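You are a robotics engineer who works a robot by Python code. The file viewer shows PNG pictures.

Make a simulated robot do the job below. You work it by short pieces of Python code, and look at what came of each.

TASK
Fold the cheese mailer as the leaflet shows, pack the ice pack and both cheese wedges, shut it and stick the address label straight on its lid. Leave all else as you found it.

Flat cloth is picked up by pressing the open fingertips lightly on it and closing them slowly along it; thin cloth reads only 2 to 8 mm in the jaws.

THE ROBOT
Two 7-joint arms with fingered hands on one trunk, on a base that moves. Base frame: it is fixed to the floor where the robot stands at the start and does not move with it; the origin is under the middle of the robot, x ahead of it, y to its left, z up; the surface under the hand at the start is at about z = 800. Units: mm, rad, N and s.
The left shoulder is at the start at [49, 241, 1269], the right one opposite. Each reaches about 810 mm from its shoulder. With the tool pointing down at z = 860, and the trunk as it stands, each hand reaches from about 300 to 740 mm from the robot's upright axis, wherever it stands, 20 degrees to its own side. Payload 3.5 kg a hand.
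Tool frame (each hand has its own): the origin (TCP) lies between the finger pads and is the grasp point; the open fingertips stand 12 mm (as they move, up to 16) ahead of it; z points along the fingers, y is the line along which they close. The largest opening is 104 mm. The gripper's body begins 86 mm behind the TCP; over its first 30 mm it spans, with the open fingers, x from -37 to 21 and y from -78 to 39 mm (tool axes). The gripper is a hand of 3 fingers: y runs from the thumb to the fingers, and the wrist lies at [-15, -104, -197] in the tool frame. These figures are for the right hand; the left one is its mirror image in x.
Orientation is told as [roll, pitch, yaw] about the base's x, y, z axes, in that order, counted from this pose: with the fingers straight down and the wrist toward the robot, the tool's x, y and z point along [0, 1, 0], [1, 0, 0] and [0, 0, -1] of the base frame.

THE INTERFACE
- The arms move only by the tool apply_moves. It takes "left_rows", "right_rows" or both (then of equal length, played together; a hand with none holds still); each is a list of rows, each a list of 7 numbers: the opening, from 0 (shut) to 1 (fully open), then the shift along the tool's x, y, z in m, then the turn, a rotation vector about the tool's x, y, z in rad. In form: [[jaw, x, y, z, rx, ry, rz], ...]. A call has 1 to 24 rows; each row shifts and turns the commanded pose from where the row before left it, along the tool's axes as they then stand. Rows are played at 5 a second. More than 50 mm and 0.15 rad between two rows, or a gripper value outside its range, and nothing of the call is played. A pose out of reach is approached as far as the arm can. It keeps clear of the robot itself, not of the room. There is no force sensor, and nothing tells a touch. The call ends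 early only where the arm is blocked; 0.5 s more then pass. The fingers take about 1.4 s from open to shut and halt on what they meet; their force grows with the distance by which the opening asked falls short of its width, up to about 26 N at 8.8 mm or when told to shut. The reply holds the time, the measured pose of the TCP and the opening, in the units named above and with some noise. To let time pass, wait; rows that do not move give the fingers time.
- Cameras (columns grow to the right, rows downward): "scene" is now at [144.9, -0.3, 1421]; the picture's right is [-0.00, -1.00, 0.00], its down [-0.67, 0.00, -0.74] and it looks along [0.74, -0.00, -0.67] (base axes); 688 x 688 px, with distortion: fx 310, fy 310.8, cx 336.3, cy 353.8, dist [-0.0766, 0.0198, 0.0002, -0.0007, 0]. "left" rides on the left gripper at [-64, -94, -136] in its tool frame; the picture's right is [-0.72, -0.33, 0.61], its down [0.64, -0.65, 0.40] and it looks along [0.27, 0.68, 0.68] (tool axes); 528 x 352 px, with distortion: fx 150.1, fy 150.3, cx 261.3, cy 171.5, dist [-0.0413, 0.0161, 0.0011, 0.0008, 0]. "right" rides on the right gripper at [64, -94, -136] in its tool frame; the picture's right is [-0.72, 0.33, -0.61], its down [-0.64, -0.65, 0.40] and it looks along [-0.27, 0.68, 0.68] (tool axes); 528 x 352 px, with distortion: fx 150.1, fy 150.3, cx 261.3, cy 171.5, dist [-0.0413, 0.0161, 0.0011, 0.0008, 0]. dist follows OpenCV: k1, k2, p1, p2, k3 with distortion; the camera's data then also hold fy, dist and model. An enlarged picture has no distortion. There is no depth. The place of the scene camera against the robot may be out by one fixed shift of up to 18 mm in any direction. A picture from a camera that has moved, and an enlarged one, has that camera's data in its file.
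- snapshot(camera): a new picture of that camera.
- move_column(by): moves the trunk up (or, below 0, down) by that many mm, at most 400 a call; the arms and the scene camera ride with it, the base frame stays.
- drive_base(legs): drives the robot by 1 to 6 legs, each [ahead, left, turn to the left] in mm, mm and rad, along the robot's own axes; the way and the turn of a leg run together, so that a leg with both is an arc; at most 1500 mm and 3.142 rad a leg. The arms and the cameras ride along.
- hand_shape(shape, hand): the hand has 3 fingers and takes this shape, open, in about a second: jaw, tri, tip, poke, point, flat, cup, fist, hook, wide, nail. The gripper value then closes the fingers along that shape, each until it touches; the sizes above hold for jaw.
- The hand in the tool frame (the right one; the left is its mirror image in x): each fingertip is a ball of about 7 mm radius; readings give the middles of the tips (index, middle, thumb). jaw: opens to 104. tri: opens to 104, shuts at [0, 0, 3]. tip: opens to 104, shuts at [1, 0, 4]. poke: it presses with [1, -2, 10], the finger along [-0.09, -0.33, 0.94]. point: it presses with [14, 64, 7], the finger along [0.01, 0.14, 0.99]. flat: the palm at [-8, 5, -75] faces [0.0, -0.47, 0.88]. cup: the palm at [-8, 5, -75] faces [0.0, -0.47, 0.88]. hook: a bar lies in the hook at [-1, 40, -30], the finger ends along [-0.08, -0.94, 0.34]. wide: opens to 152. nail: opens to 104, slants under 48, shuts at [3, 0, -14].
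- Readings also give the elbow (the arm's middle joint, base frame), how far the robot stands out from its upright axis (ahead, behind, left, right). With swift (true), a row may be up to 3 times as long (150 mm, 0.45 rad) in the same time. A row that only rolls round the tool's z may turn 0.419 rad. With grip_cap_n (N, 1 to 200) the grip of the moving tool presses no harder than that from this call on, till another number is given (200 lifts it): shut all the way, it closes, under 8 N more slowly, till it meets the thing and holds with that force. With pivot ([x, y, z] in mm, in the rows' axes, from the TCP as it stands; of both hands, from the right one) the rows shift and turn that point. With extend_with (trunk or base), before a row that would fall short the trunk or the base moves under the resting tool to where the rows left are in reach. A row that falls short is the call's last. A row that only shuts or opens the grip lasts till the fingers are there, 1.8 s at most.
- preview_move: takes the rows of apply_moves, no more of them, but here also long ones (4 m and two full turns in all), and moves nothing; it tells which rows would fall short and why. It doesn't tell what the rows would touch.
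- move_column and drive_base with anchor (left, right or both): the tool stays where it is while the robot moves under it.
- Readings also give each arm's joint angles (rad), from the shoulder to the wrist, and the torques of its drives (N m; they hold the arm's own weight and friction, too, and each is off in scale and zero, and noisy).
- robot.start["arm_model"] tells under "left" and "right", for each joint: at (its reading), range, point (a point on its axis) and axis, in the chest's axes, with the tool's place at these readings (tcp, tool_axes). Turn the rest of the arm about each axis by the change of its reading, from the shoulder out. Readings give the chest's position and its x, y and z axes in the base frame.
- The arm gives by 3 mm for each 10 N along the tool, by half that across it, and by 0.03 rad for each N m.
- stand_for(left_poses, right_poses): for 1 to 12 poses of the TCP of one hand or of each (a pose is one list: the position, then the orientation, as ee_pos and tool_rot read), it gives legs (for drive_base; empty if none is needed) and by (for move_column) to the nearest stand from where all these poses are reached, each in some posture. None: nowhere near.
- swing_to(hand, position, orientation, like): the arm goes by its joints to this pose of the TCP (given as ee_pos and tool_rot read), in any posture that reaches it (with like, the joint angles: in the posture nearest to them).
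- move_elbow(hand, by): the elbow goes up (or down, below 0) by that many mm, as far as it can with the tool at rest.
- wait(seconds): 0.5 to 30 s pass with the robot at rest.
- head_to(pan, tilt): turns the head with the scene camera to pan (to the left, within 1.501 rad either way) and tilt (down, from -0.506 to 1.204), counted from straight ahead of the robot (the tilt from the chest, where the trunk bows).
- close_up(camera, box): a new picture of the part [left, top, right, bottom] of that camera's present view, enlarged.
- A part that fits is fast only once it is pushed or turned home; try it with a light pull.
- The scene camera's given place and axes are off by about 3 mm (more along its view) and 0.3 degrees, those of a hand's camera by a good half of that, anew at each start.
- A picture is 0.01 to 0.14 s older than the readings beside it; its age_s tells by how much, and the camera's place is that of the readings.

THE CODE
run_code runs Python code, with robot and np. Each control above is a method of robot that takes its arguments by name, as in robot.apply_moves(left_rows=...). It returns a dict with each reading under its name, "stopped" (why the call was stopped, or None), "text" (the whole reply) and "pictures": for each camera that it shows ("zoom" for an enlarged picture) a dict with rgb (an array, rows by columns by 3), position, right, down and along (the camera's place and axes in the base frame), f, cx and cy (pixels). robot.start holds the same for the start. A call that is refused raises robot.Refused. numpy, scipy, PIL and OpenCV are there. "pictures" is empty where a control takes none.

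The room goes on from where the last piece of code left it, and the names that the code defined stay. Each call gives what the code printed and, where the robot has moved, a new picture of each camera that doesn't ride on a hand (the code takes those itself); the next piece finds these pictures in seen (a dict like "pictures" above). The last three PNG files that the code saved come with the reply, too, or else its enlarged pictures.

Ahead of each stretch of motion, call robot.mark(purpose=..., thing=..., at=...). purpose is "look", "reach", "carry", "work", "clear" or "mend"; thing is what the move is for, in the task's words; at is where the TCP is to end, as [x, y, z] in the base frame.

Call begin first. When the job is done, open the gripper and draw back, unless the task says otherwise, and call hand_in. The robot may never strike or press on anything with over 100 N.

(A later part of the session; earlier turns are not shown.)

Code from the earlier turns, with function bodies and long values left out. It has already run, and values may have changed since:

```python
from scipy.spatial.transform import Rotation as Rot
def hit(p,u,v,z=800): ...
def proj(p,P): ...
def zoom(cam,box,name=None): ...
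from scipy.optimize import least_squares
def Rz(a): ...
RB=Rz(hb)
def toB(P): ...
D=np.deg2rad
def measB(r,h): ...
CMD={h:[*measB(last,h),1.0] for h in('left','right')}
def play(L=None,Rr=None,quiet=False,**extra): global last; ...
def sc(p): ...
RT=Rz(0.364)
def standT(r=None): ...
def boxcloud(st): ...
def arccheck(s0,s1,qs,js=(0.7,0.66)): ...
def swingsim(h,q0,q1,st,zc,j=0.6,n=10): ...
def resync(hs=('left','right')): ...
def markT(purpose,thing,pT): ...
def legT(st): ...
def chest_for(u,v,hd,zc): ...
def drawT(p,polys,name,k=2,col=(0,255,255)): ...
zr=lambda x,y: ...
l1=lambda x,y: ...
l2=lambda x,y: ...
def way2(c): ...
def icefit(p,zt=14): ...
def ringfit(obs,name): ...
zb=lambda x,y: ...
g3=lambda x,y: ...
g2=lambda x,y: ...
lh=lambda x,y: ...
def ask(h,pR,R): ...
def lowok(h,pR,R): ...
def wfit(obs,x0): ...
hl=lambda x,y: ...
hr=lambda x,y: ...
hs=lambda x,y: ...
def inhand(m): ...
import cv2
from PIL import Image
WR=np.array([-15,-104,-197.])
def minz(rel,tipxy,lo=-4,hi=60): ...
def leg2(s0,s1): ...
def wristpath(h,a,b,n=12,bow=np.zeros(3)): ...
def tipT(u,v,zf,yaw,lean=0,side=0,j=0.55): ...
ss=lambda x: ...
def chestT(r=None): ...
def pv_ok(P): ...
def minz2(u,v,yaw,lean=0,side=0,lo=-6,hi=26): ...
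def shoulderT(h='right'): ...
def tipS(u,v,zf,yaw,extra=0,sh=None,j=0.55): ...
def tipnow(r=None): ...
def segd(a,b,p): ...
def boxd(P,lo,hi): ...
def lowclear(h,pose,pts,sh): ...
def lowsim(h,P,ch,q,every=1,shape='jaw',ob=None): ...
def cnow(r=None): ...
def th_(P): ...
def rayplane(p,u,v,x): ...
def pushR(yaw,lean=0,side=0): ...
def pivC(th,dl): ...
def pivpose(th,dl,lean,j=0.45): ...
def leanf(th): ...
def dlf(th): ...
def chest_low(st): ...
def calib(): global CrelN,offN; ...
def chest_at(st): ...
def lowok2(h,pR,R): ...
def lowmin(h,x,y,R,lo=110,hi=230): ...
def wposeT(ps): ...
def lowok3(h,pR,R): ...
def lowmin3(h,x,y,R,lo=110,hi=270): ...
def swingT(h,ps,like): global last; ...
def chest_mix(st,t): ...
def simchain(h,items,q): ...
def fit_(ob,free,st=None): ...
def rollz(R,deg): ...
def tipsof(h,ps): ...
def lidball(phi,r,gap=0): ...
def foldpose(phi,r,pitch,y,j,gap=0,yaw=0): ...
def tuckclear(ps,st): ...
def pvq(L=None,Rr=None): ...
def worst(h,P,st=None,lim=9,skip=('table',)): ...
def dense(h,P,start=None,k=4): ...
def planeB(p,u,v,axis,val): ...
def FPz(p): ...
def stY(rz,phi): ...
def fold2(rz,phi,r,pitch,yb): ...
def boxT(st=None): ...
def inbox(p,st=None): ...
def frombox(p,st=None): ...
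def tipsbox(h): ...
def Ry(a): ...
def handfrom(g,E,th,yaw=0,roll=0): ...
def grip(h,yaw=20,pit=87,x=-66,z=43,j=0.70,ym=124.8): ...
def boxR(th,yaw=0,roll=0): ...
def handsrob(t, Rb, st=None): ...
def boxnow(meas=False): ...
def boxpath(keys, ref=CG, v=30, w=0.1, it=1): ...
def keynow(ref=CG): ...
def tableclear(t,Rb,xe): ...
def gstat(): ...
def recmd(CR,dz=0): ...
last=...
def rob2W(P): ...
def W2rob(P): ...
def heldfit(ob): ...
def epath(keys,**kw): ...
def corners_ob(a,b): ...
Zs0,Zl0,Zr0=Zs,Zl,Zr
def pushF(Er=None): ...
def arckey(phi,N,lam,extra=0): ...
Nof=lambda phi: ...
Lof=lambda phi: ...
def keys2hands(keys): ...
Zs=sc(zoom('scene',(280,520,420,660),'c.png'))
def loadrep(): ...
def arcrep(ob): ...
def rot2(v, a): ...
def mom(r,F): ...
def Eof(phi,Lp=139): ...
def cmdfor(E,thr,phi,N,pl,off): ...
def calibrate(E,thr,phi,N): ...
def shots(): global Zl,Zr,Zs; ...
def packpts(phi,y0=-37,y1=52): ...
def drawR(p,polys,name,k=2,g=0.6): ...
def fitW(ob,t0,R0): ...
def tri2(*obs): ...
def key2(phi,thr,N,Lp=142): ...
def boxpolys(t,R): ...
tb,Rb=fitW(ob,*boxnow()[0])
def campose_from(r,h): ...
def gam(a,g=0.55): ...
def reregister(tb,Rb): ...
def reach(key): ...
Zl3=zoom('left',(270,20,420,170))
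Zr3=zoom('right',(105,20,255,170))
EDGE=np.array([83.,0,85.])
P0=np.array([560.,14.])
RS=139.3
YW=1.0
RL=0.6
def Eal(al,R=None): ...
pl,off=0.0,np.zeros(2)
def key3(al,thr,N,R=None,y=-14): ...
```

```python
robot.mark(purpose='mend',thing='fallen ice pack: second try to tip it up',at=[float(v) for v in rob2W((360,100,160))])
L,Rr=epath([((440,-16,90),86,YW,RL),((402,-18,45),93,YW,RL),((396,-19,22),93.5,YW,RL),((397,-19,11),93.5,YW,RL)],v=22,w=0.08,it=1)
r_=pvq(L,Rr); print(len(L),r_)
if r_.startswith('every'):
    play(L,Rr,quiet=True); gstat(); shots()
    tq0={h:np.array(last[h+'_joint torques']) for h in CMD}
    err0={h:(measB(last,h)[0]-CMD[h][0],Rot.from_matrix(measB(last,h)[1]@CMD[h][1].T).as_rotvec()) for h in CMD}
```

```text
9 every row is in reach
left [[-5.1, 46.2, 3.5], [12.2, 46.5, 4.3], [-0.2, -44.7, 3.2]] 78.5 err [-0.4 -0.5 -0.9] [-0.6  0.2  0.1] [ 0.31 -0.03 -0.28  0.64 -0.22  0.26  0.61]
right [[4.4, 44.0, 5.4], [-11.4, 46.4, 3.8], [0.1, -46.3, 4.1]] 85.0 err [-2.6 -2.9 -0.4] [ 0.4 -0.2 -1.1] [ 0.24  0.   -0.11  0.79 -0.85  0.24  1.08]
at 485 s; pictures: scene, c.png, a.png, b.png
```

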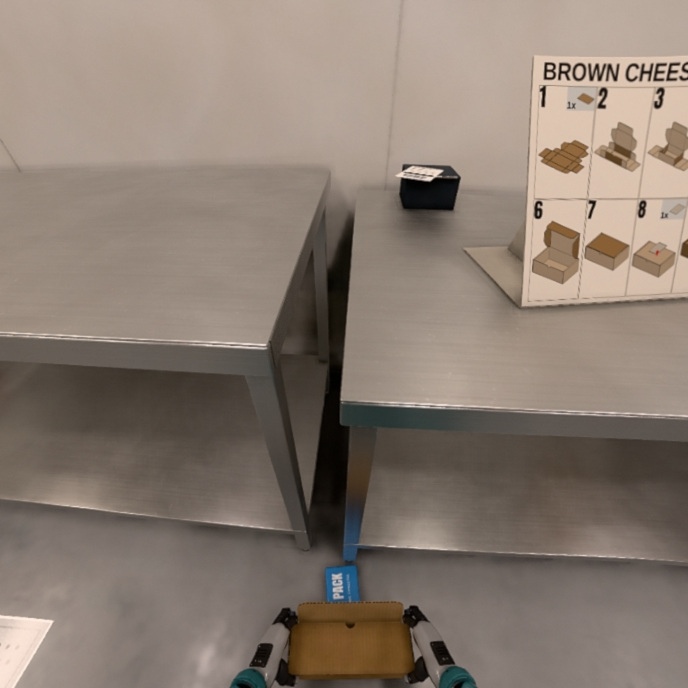

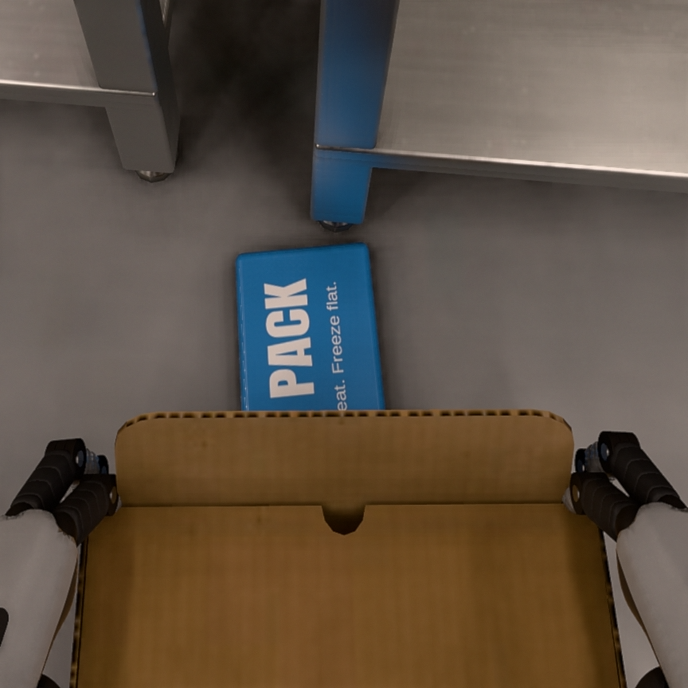

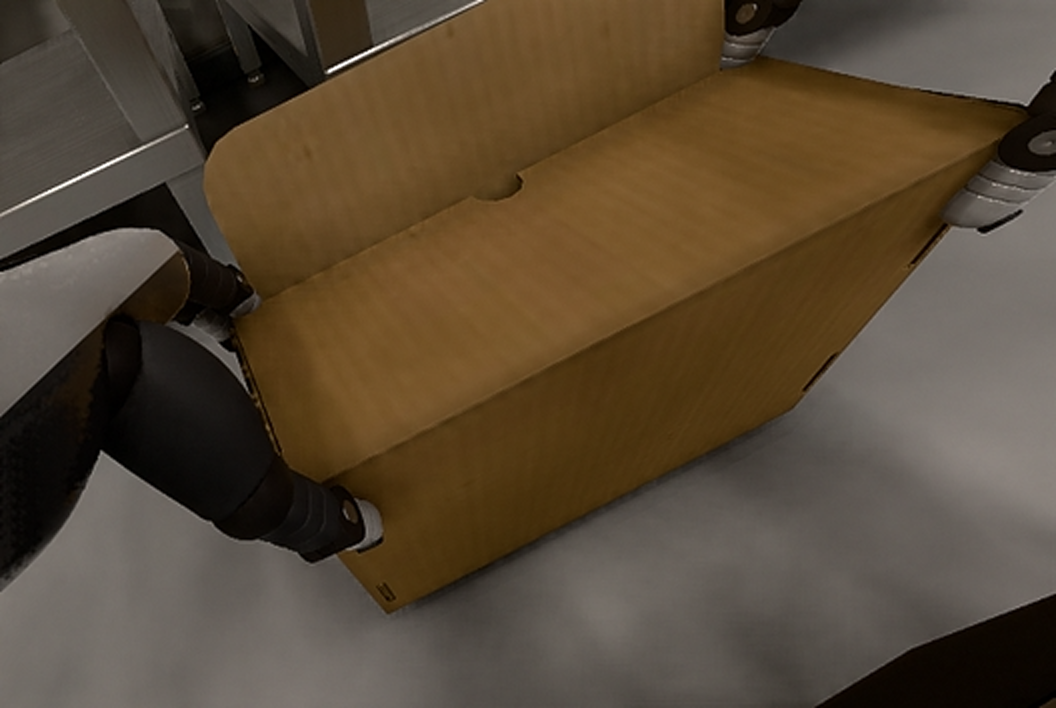

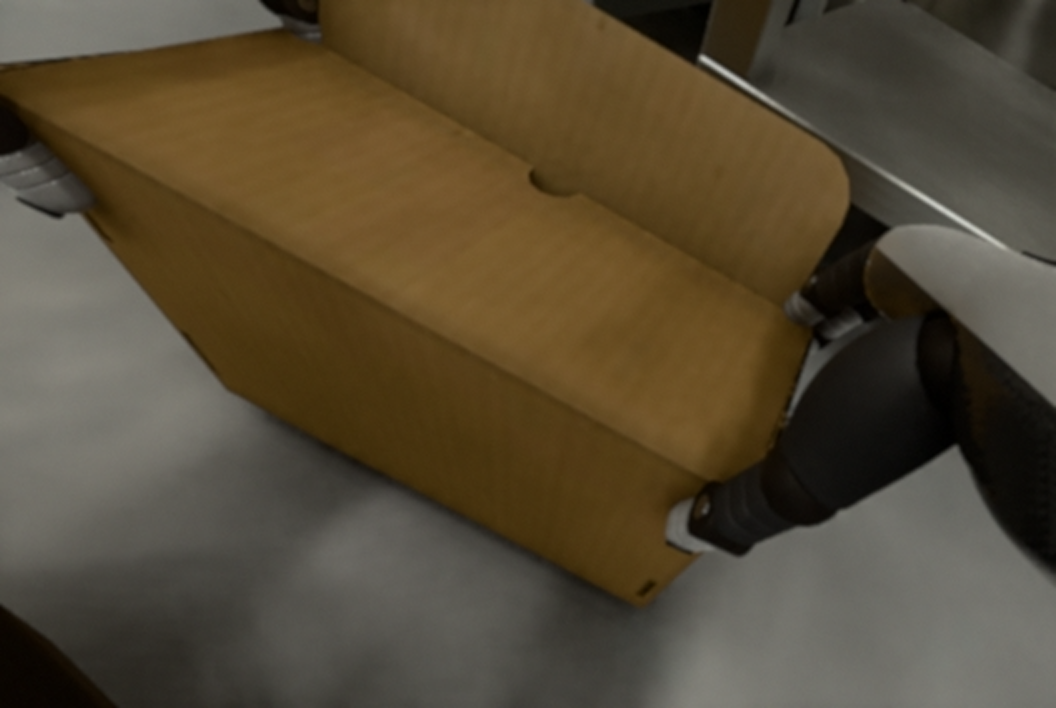

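```python
def arcrep(ob):
    tb,Rb=heldfit(ob); E=tb+Rb@EDGE; th=Rot.from_matrix(Rb).as_euler('ZXY',degrees=True); d=E[[0,2]]-P0
    al=np.rad2deg(np.arctan2(d[1],-d[0])); print('angles',np.round(th,1),'alpha',round(al,1),'R',round(np.linalg.norm(d),1)); return E[[0,2]],th[2],al
ob=corners_ob((389,615,793,410,233,318,764,56),(641,607,228,388,810,327,285,28)); E_,th_,al_=arcrep(ob)
```

```text
d [ 0.1  0.7 -0.5] [-0.05 -0.16 -0.6 ] edge [397.4 -19.2  10.7] cmd [397. -19.  11.] res [2.3 0.9 1.6 1.9 1.6 1.6 1.5 1.6]
angles [ 0.4  0.5 93.3] alpha -1.2 R 162.7
at 485 s; pictures: none, as the robot has not moved
```

```python
YW=1.5
keys=[(np.array([x,y,z]),t,YW,RL) for x,y,z,t in ((404,-19,9.5,93.8),(409,-18,9.3,94),(414,-16.5,9.3,94.2),(418,-15,9.3,94.4),(421,-14,9.3,94.5))]+[key3(-2,94.6,3.2),key3(-2,94.8,6.4),key3(-2,95,9.5)]
L,Rr=keys2hands(keys); play(L,Rr,quiet=True); shots(); loadrep()
```

```text
left dp [-3.2  1.  -1.9] dr [0.2 1.  0.1] [[-4.8, 43.8, 4.8], [11.8, 45.2, 4.6], [0.1, -48.3, 3.2]]
right dp [-2.8 -2.  -3.8] dr [-0.3  2.   0.1] [[4.0, 42.9, 5.2], [-10.8, 43.6, 4.8], [2.0, -49.3, 3.7]]
[[4.6, -0.1, -1.5], [5.1, -0.9, -0.0]]
at 487 s; pictures: scene, c.png, a.png, b.png
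```

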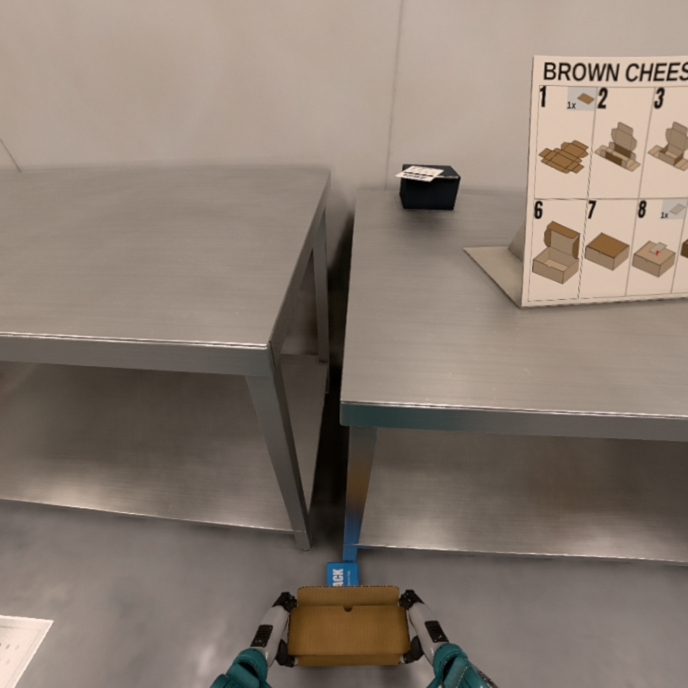

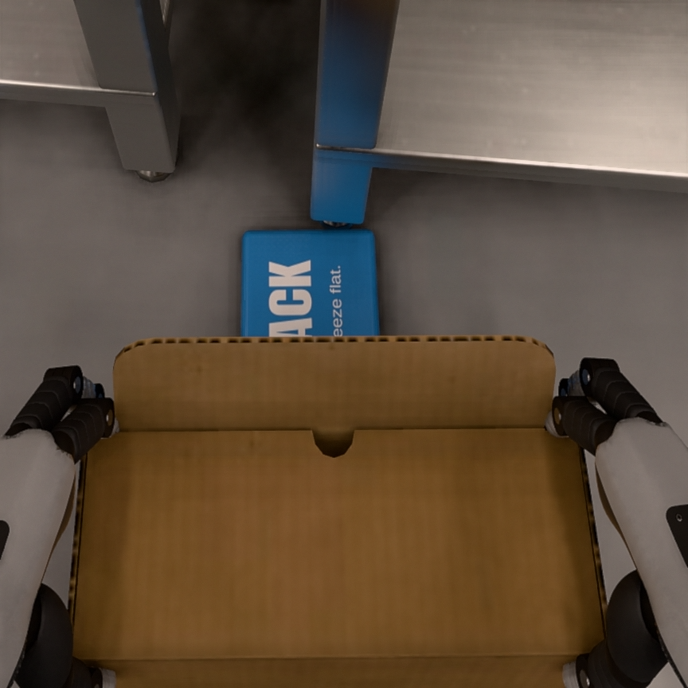

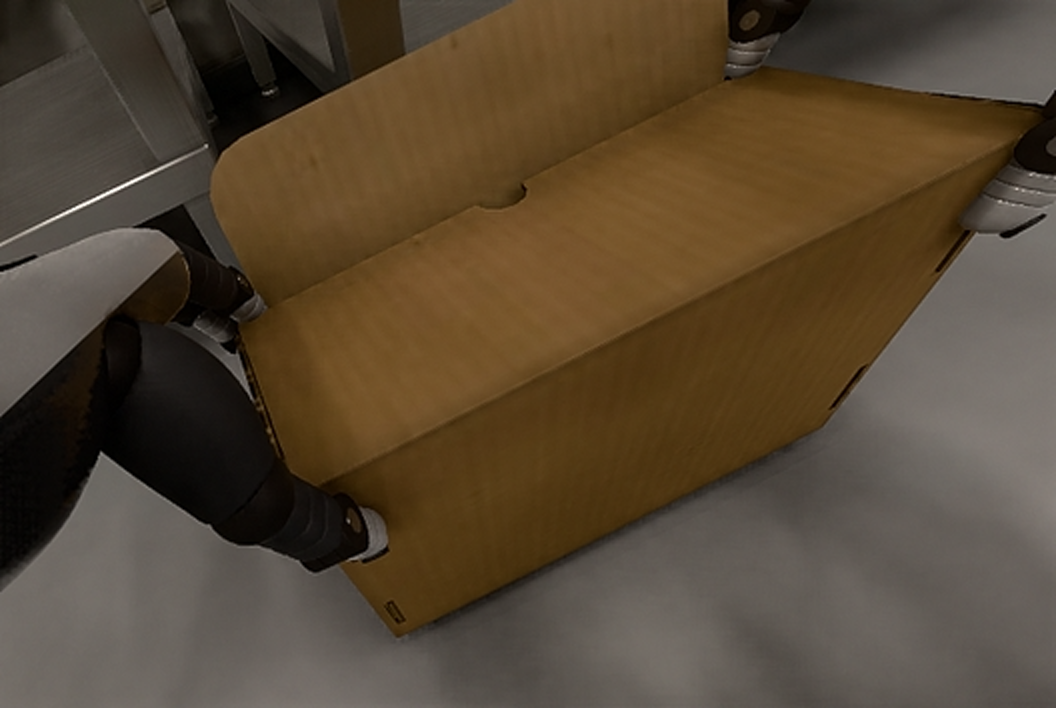

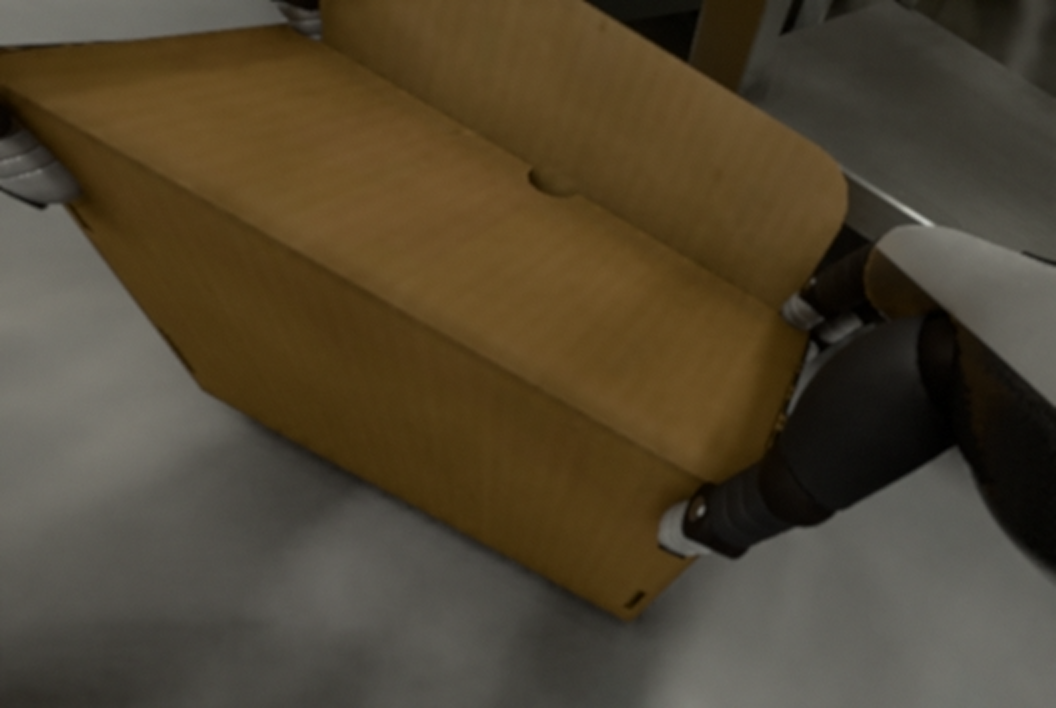

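```python
ob=corners_ob((398,638,823,427,239,324,768,67),(627,621,202,389,810,329,285,25)); E_,th_,al_=arcrep(ob)
```

```text
d [-12.    1.4   0.5] [ 0.4   4.55 -0.74] edge [418.9 -13.1   8.9] cmd [437.8 -14.   14.7] res [2.5 1.  2.3 3.  2.1 2.2 3.5 1.5]
angles [ 0.7  1.1 95.6] alpha -2.1 R 141.2
at 487 s; pictures: none, as the robot has not moved
```

```python
RS=140.3; RL=0.2
pl,off=calibrate(E_,th_,al_,9.7); print(round(np.rad2deg(pl),1),np.round(off,1))
plan=[(-1,95.5,9.9),(1.5,95.2,10),(5,94.6,10),(10,93.5,10),(15,92.3,10),(20,91,10),(25,89.3,10.5),(29,87.5,11),(32,86,12)]
L,Rr=keys2hands([key3(*a) for a in plan]); play(L,Rr,quiet=True); shots(); loadrep()
```

```text
0.5 [-0.2  0.2]
left dp [-3.   0.4 -0. ] dr [-0.1  0.7  0.2] [[-4.8, 45.8, 3.6], [10.5, 45.4, 5.1], [0.3, -47.7, 3.1]]
right dp [-1.6 -0.3 -3.1] dr [-0.2  1.7 -0.1] [[4.1, 43.7, 5.0], [-10.9, 44.8, 4.7], [1.4, -48.5, 4.1]]
[[-2.5, 4.2, 7.0], [-0.6, -2.5, 5.0]]
at 489 s; pictures: scene, c.png, a.png, b.png
```

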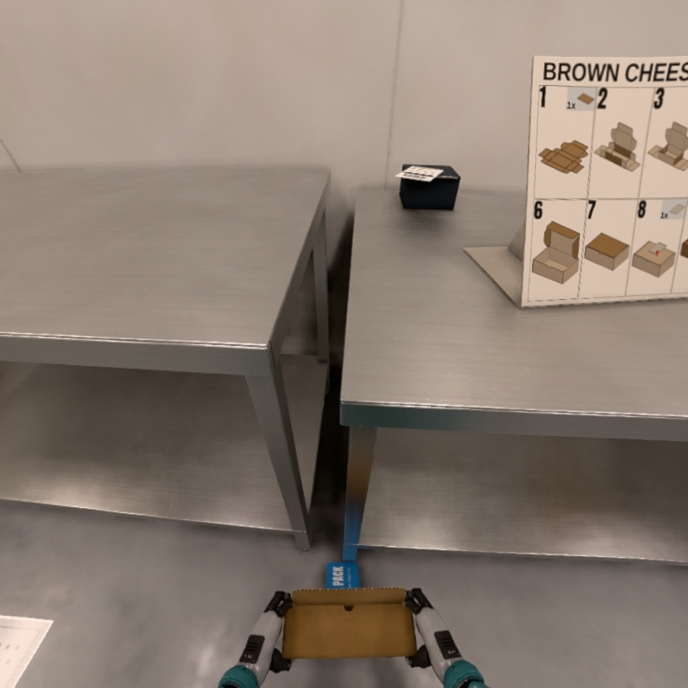

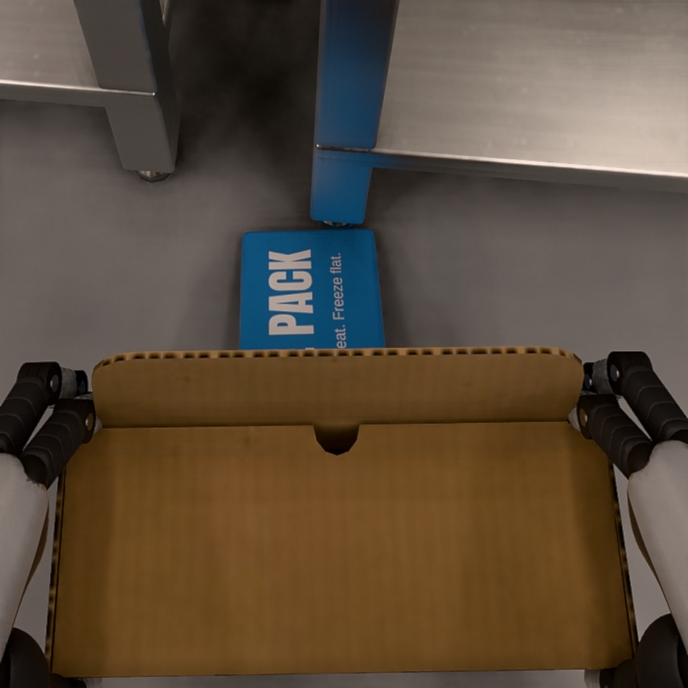

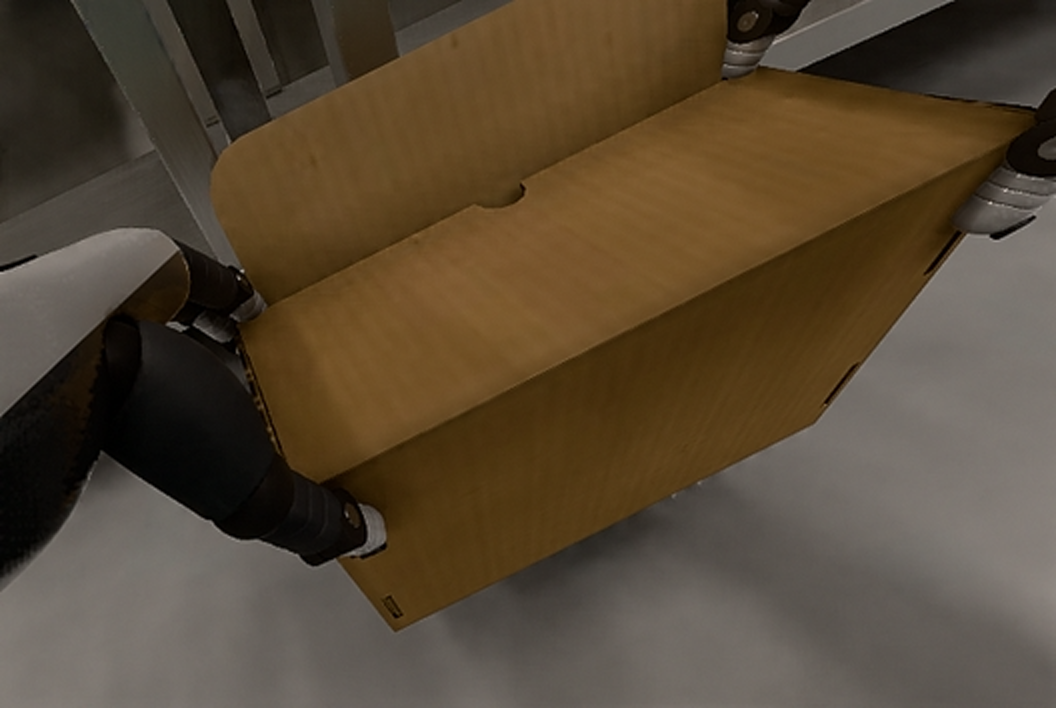

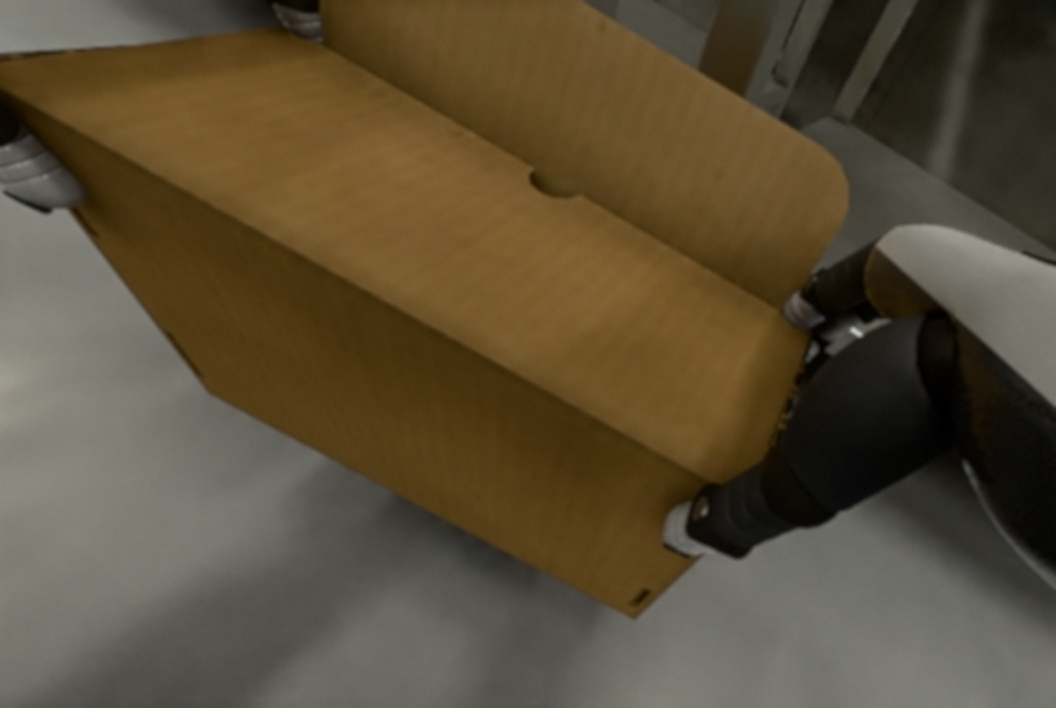

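```python
ob=corners_ob((396,633,816,424,239,323,762,67),(633,619,209,392,810,329,282,27)); E_,th_,al_=arcrep(ob)
print([(np.round(t+R@EDGE,1),np.round(Rot.from_matrix(R).as_euler('ZXY',degrees=True),1)) for t,R in boxnow(True)])
Zp=sc(zoom('scene',(316,546,376,606))); Image.fromarray(cv2.resize(gam(Zp['rgb'],0.75),None,fx=1.5,fy=1.5,interpolation=cv2.INTER_CUBIC)).save('a.png')
for uv in ((246,231),(372,229)): print(np.round(W2rob(hit(Zs,*uv,13)),1))
```

```text
d [-7.7  0.3 -1.4] [ 0.07  3.66 -0.54] edge [441.4 -14.5  85.4] cmd [453.8 -14.   92.8] res [2.3 1.2 1.5 1.7 1.5 2.  2.1 1.1]
angles [ 0.9  0.3 86.3] alpha 31.1 R 138.5
[(array([448.5, -15.3,  92.1]), array([ 1.7, -0.5, 83.7])), (array([447.9, -17.6,  87.9]), array([ 0.3,  0.3, 84.2]))]
[557.5  36.2  13. ]
[558.9 -49.3  13. ]
at 489 s; pictures: a.png
```

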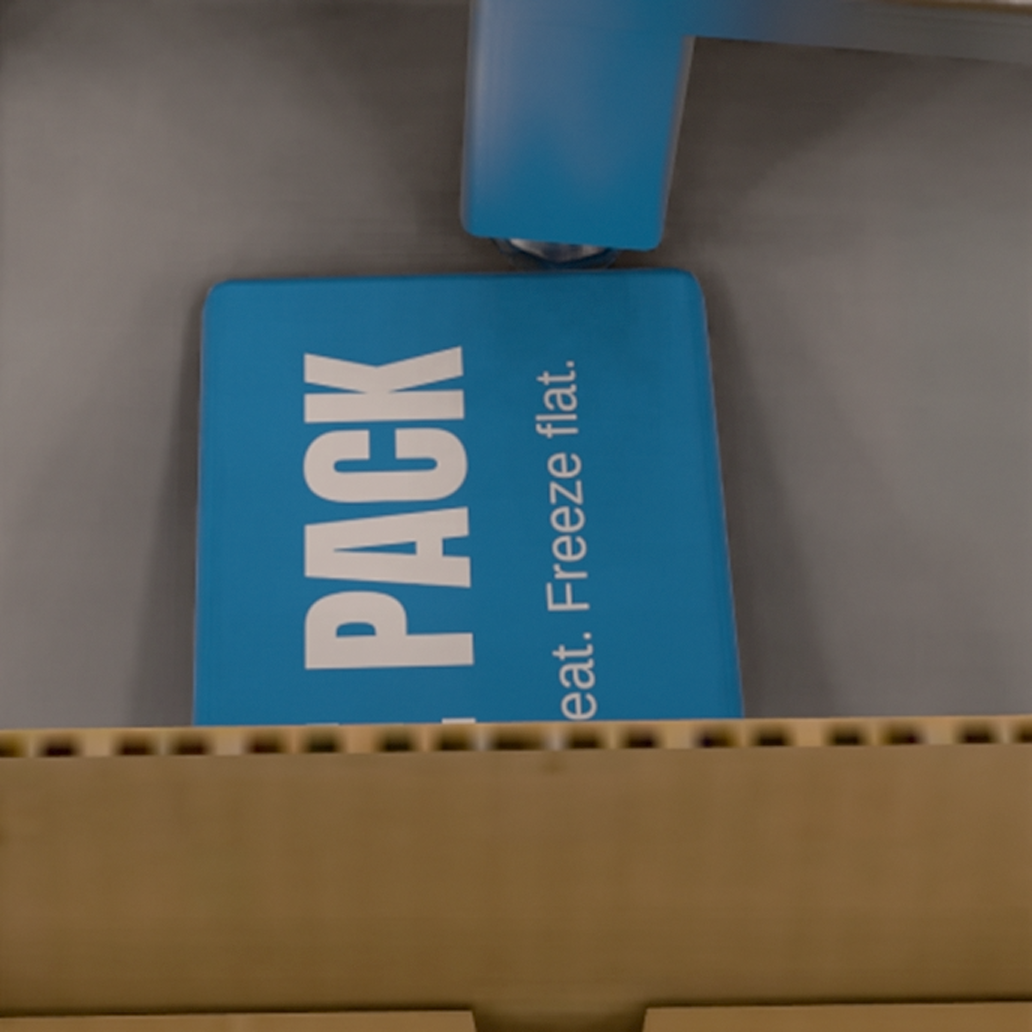

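```python
pl,off=calibrate(E_,th_,al_,10); print(round(np.rad2deg(pl),1),np.round(off,1))
plan=[(33,83.5,12,138.5),(35,80,15,138.4),(37.5,76,18,138.2),(40,72,20,137.9),(43,68.5,21,137.6)]
L,Rr=keys2hands([key3(*a) for a in plan]); play(L,Rr,quiet=True); shots(); loadrep()
def axial(al):
    Rr_=Rz(D(standT()[2])).T@RT.T@RB; o=[]
    for h in CMD:
        p,R=measB(last,h); W_=WR*[-1 if h=='left' else 1,1,1]
        dp=p-CMD[h][0]-err0[h][0]; dr=Rot.from_matrix(R@CMD[h][1].T).as_rotvec()-err0[h][1]
        Eb=toB(rob2W(keynow(EDGE)[0])); dE=Rr_@(dp+np.cross(dr,Eb-p)); o.append(round(float(dE@[-np.cos(D(al)),0,np.sin(D(al))]),1))
    return o
print('arms give along the pack',axial(43))
```

```text
1.3 [ 0.5 -2.5]
left dp [-5.4  0.1  0.9] dr [-0.4  0.5 -0. ] [[-6.4, 44.3, 5.3], [12.1, 45.2, 5.1], [-1.3, -49.0, 2.6]]
right dp [-2.7 -1.9  0.2] dr [ 0.3  1.6 -0.2] [[5.0, 43.1, 5.2], [-10.9, 44.8, 4.7], [0.6, -48.3, 3.9]]
[[4.1, -1.5, -3.3], [3.9, 0.7, -3.1]]
arms give along the pack [5.3, 2.6]
at 493 s; pictures: scene, c.png, a.png, b.png
```

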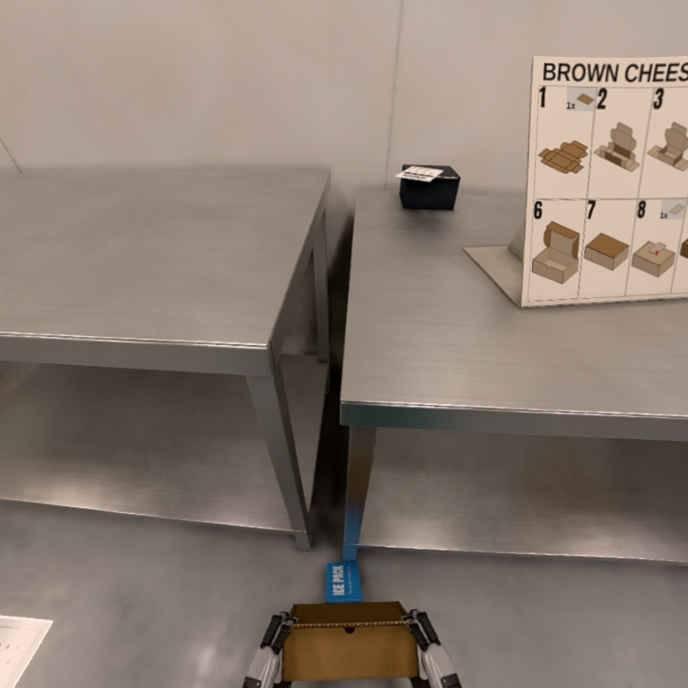

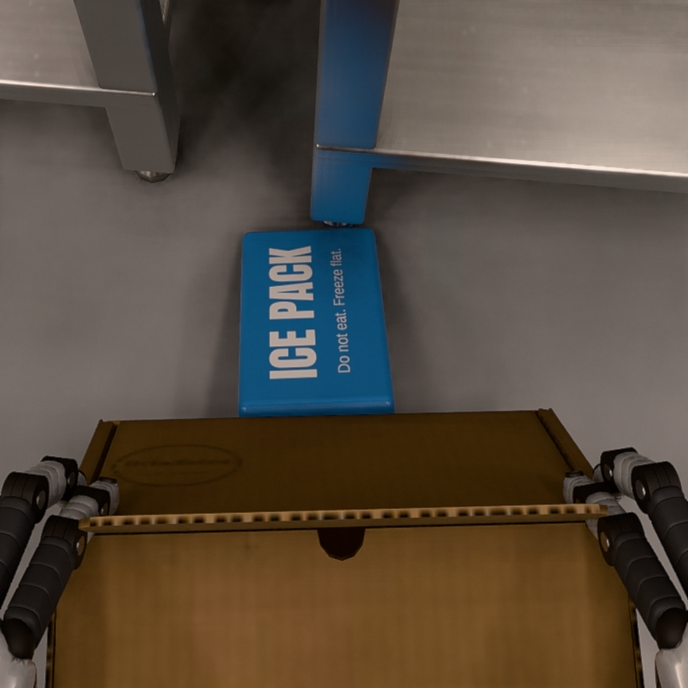

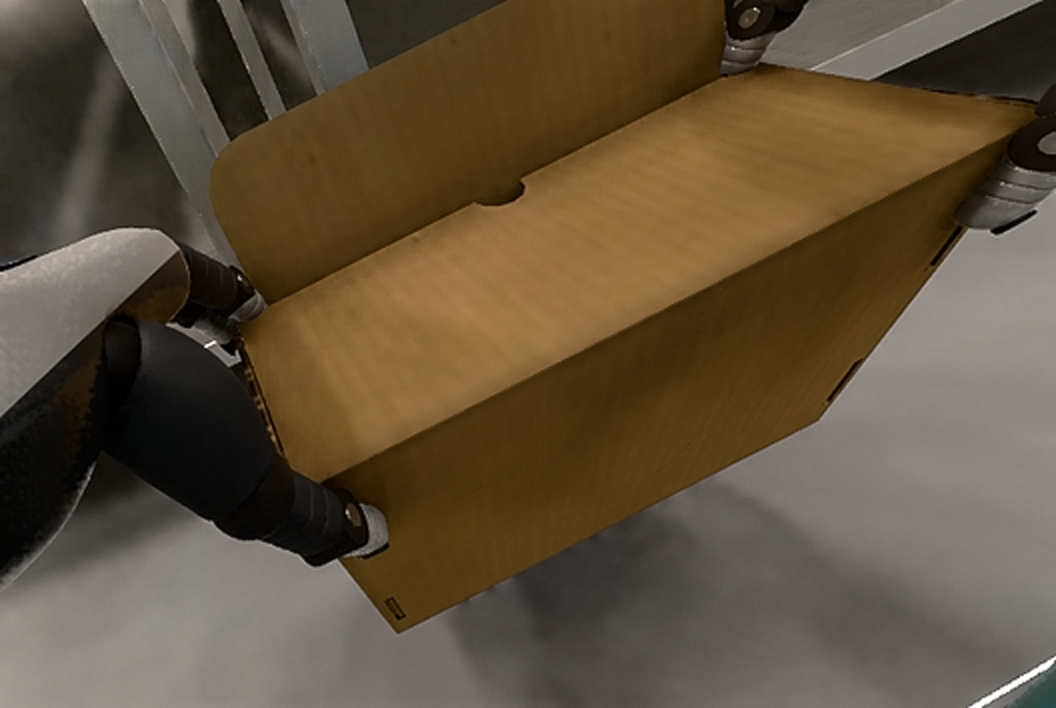

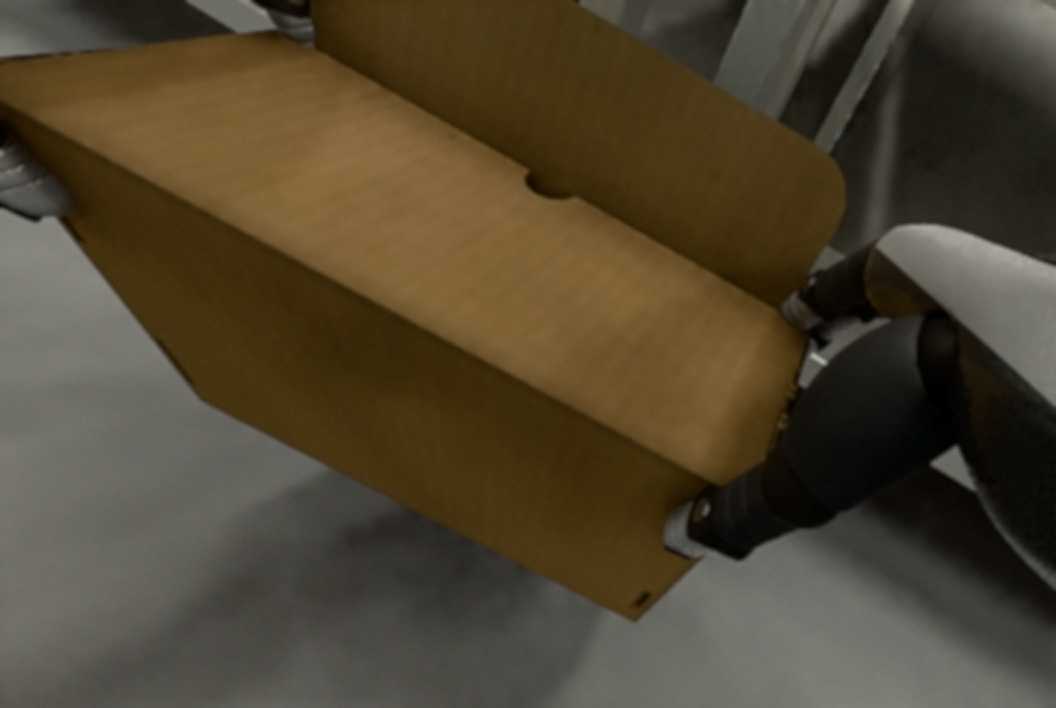

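```python
ob=corners_ob((398,634,819,421,239,323,762,63),(636,622,200,398,808,331,276,31)); E_,th_,al_=arcrep(ob)
# print marks in the pack's own frame, from the flat picture of the first try
def flatpt(u,v): return W2rob(hit(Zs0,u,v,14))
fl,fr=flatpt(215,200),flatpt(355,202); print(np.round(fl,1),np.round(fr,1),np.round(flatpt(263,233),1))
def packfit(p,pts):
    # pts: base-left, base-right, top-left, top-right corners of the printed face
    Q=np.array([[0,43,0],[0,-43,0],[-135,43,0],[-135,-43,0.]])
    def pose(x): return np.array([x[0],x[1],x[5]]),Rz(D(x[2]))@Ry(x[3])@Rz(D(x[4]))
    def res(x):
        t,R=pose(x); return np.r_[(proj(p,rob2W(Q@R.T+t))-np.array(pts)).ravel(),(x[5]-10)*0.05,x[4]*0.3]
    f=least_squares(res,[558,-6,1,40,0,10]); t,R=pose(f.x); print('pack x,y,yaw,tilt,roll,z',np.round(f.x,1),'top',np.round(t+R@[-136.5,0,0],1),np.round(np.abs(f.fun).max(),1))
packfit(Zs,[(245,232),(373,229),(240,404),(393,401)])
for uv in ((118,421),(537,410)): print(np.round(W2rob(hit(Zs,*uv,E_[1])),1))
```

```text
d [-11.7  -1.2  -0.7] [-0.19  3.68 -0.27] edge [450.7 -15.9 103.2] cmd [465.4 -14.  110.9] res [2.6 1.4 1.4 1.6 2.7 2.6 0.7 1.4]
angles [ 1.2  0.1 70.2] alpha 39.2 R 141.0
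[557.6  51.6  14. ] [556.7 -37.2  14. ] [540.3  20.9  14. ]
pack x,y,yaw,tilt,roll,z [555.3  -6.4   1.3  41.6  -0.2  25.6] top [453.2  -8.1 116.1] 0.8
[447.5 104.3 103.2]
[ 452.9 -133.9  103.2]
at 493 s; pictures: none, as the robot has not moved
```

```python
pl,off=calibrate(E_,th_,al_,25); print(round(np.rad2deg(pl),1),np.round(off,1))
plan=[(42,68.5,24,141),(45,67,23,140.7),(48,65.5,23,140.3),(51,64.5,23,139.9),(53,64,23,139.6)]
keys=[key3(*a) for a in plan]; print([np.round(np.r_[k[0][[0,2]],k[1]],1).tolist() for k in keys])
L,Rr=keys2hands(keys); r_=pvq(L,Rr); print(r_)
if r_.startswith('every'):
    play(L,Rr,quiet=True); shots(); loadrep(); print('arms give along the pack',axial(53))
```

```text
1.9 [-3.2 -3.6]
[[467.1, 113.7, 65.7], [469.8, 116.6, 64.9], [473.2, 119.0, 64.2], [477.0, 121.3, 63.9], [479.8, 122.7, 63.8]]
every row is in reach
left dp [-6.2  0.4  2.1] dr [-0.   0.2  0.2] [[-5.7, 44.4, 4.0], [10.4, 44.4, 4.4], [-1.3, -49.0, 2.6]]
right dp [-5.4 -0.3  1.3] dr [0.1 0.8 0.1] [[5.0, 43.1, 5.2], [-10.9, 44.8, 4.7], [1.2, -47.3, 4.7]]
[[5.2, -0.8, -6.1], [8.2, 2.8, -9.8]]
arms give along the pack [5.1, 4.3]
at 494 s; pictures: scene, c.png, a.png, b.png
```

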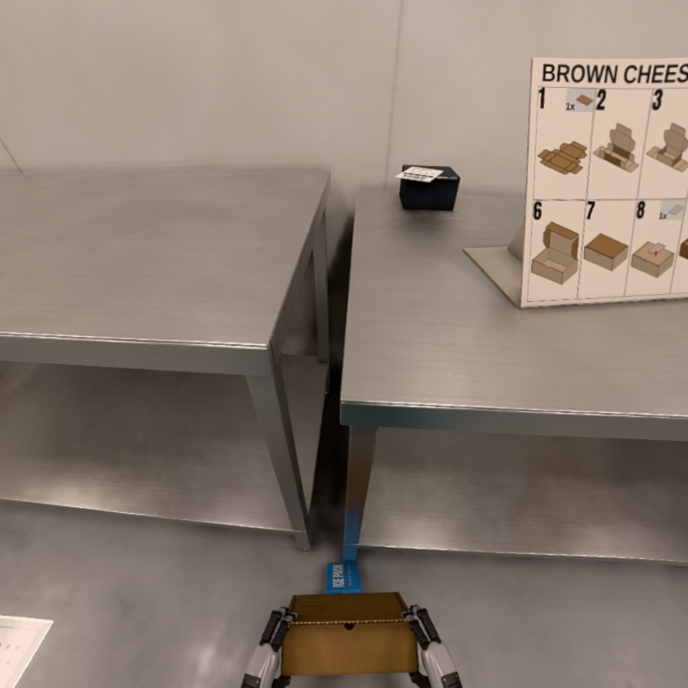

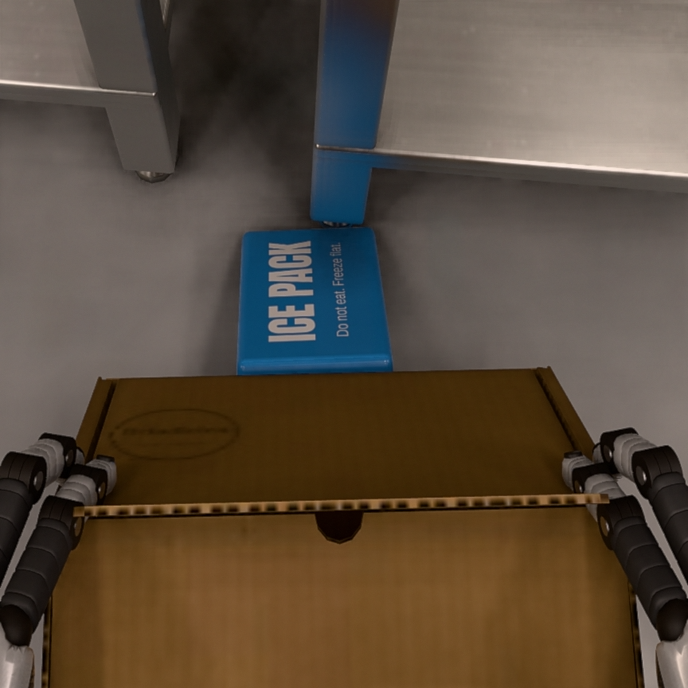

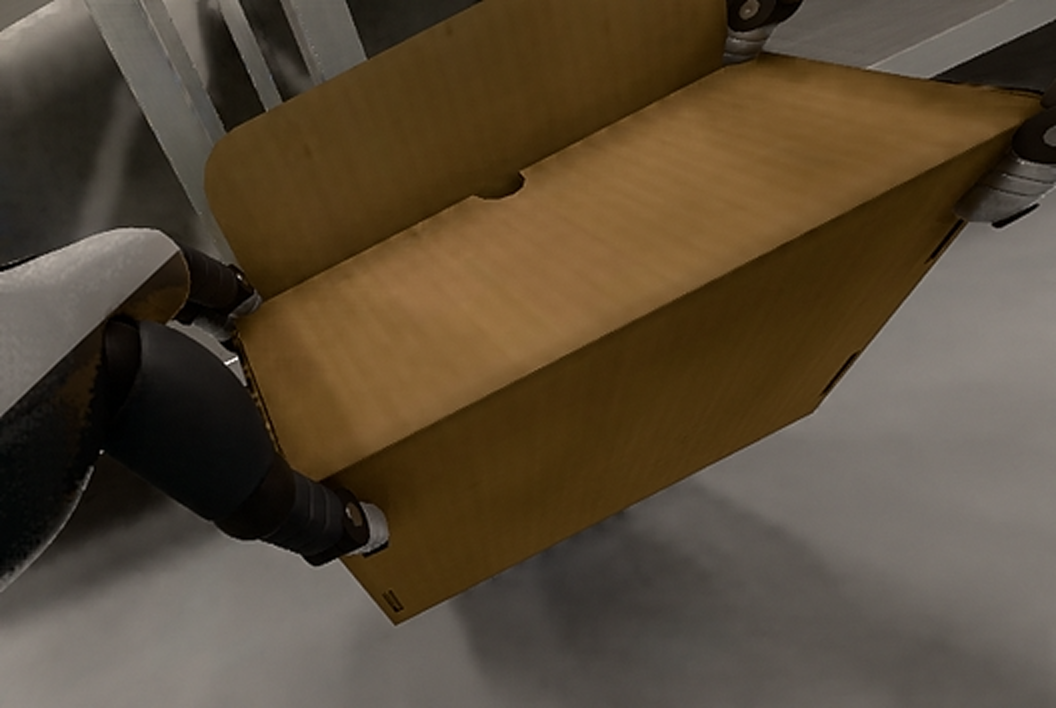

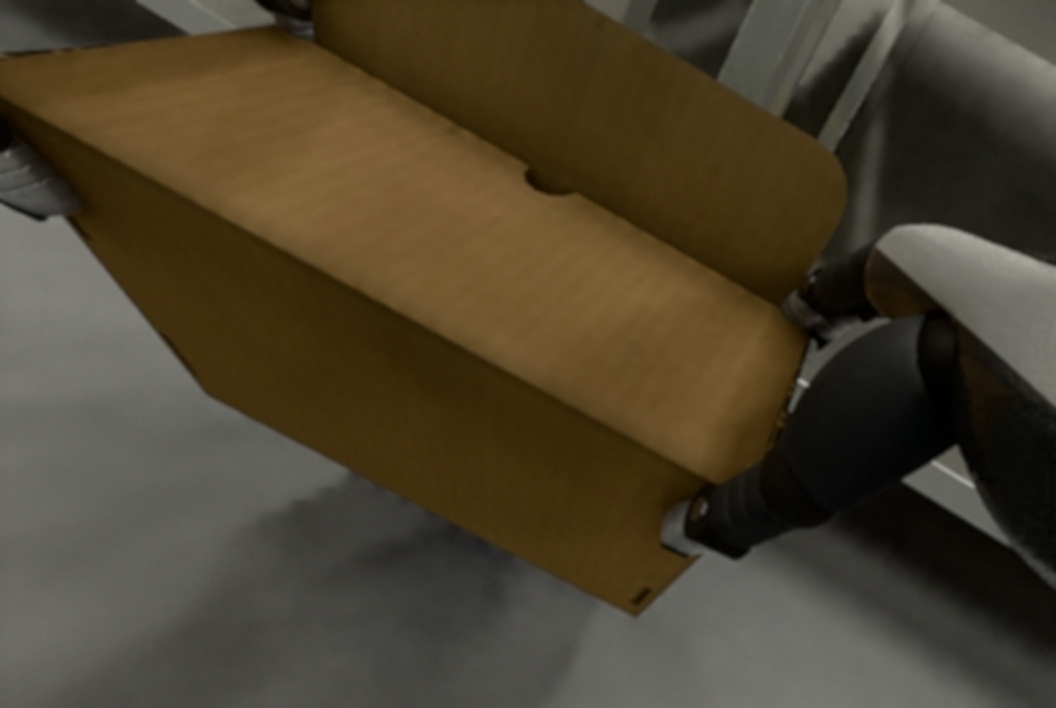

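```python
ob=corners_ob((396,626,815,413,235,317,764,52),(636,617,207,393,808,331,278,28)); E_,th_,al_=arcrep(ob)
packfit(Zs,[(245,232),(373,228),(238,359),(391,355)])
Zp=sc(zoom('scene',(316,546,376,606))); Image.fromarray(cv2.resize(gam(Zp['rgb'],0.75),None,fx=1.5,fy=1.5,interpolation=cv2.INTER_CUBIC)).save('a.png')
```

```text
d [-10.9  -0.6   3.1] [-0.05  2.28 -0.09] edge [467.3 -14.8 121.3] cmd [479.7 -14.  122.7] res [1.8 1.  1.4 1.2 1.4 2.1 0.5 0.8]
angles [ 1.4  0.2 66.1] alpha 49.2 R 141.8
pack x,y,yaw,tilt,roll,z [555.3  -6.3   1.9  51.8  -1.   27.5] top [470.9  -6.9 134.8] 0.9
at 494 s; pictures: a.png
```

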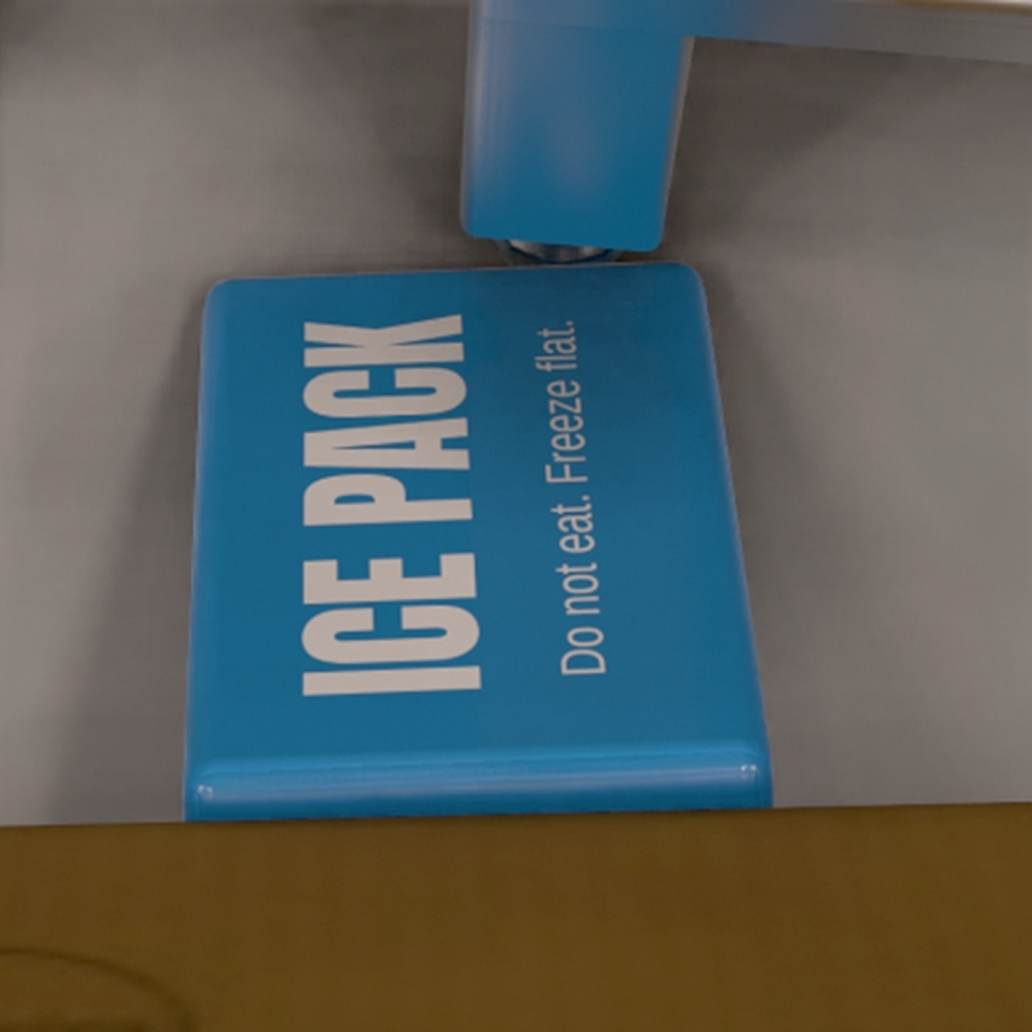

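```python
pl,off=calibrate(E_,th_,al_,23); print(round(np.rad2deg(pl),1),np.round(off,1))
plan=[(52,65,25,141.8),(55,63.5,27,141.8),(58,62.5,28,141.8),(61,62,28,141.8),(63,62,28,141.8)]
keys=[key3(*a) for a in plan]; print([np.round(np.r_[k[0][[0,2]],k[1],np.linalg.norm(k[0][[0,2]]-P0)],1).tolist() for k in keys])
L,Rr=keys2hands(keys); r_=pvq(L,Rr); print(r_)
```

```text
3.0 [-6.8 -2.8]
[[483.0, 124.2, 63.5, 134.5], [486.3, 125.1, 63.0, 133.3], [490.1, 126.1, 62.8, 132.1], [494.5, 127.6, 63.0, 131.1], [497.7, 128.7, 63.4, 130.5]]
every row is in reach
at 494 s; pictures: scene
```

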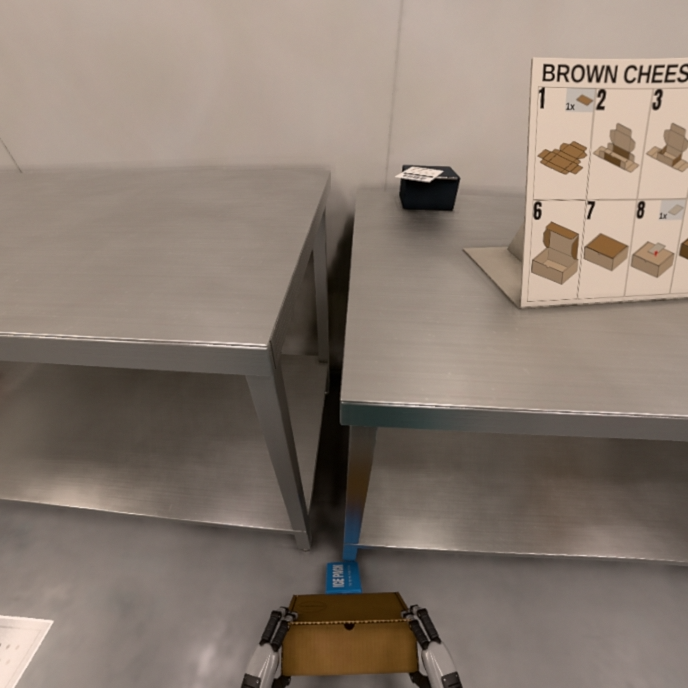

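```python
plan=[(52,65,25,141.4),(55,63.5,27,140.9),(58,62.5,28,140.4),(61,62,28,140),(63,62,28,139.8)]
L,Rr=keys2hands([key3(*a) for a in plan]); play(L,Rr,quiet=True); shots(); loadrep(); print('arms give along the pack',axial(63))
```

```text
left dp [-0.   0.2  5.6] dr [-0.  -1.5 -0.1] [[-5.7, 46.1, 4.4], [12.0, 48.3, 4.5], [0.1, -44.8, 2.9]]
right dp [ 0.4 -0.7  5.1] dr [ 0.1 -1.7 -0.2] [[6.8, 45.9, 4.7], [-11.0, 47.7, 3.0], [1.1, -45.2, 4.3]]
[[-0.7, 2.2, -4.3], [2.7, 1.0, -10.8]]
arms give along the pack [6.4, 5.7]
at 496 s; pictures: scene, c.png, a.png, b.png
```

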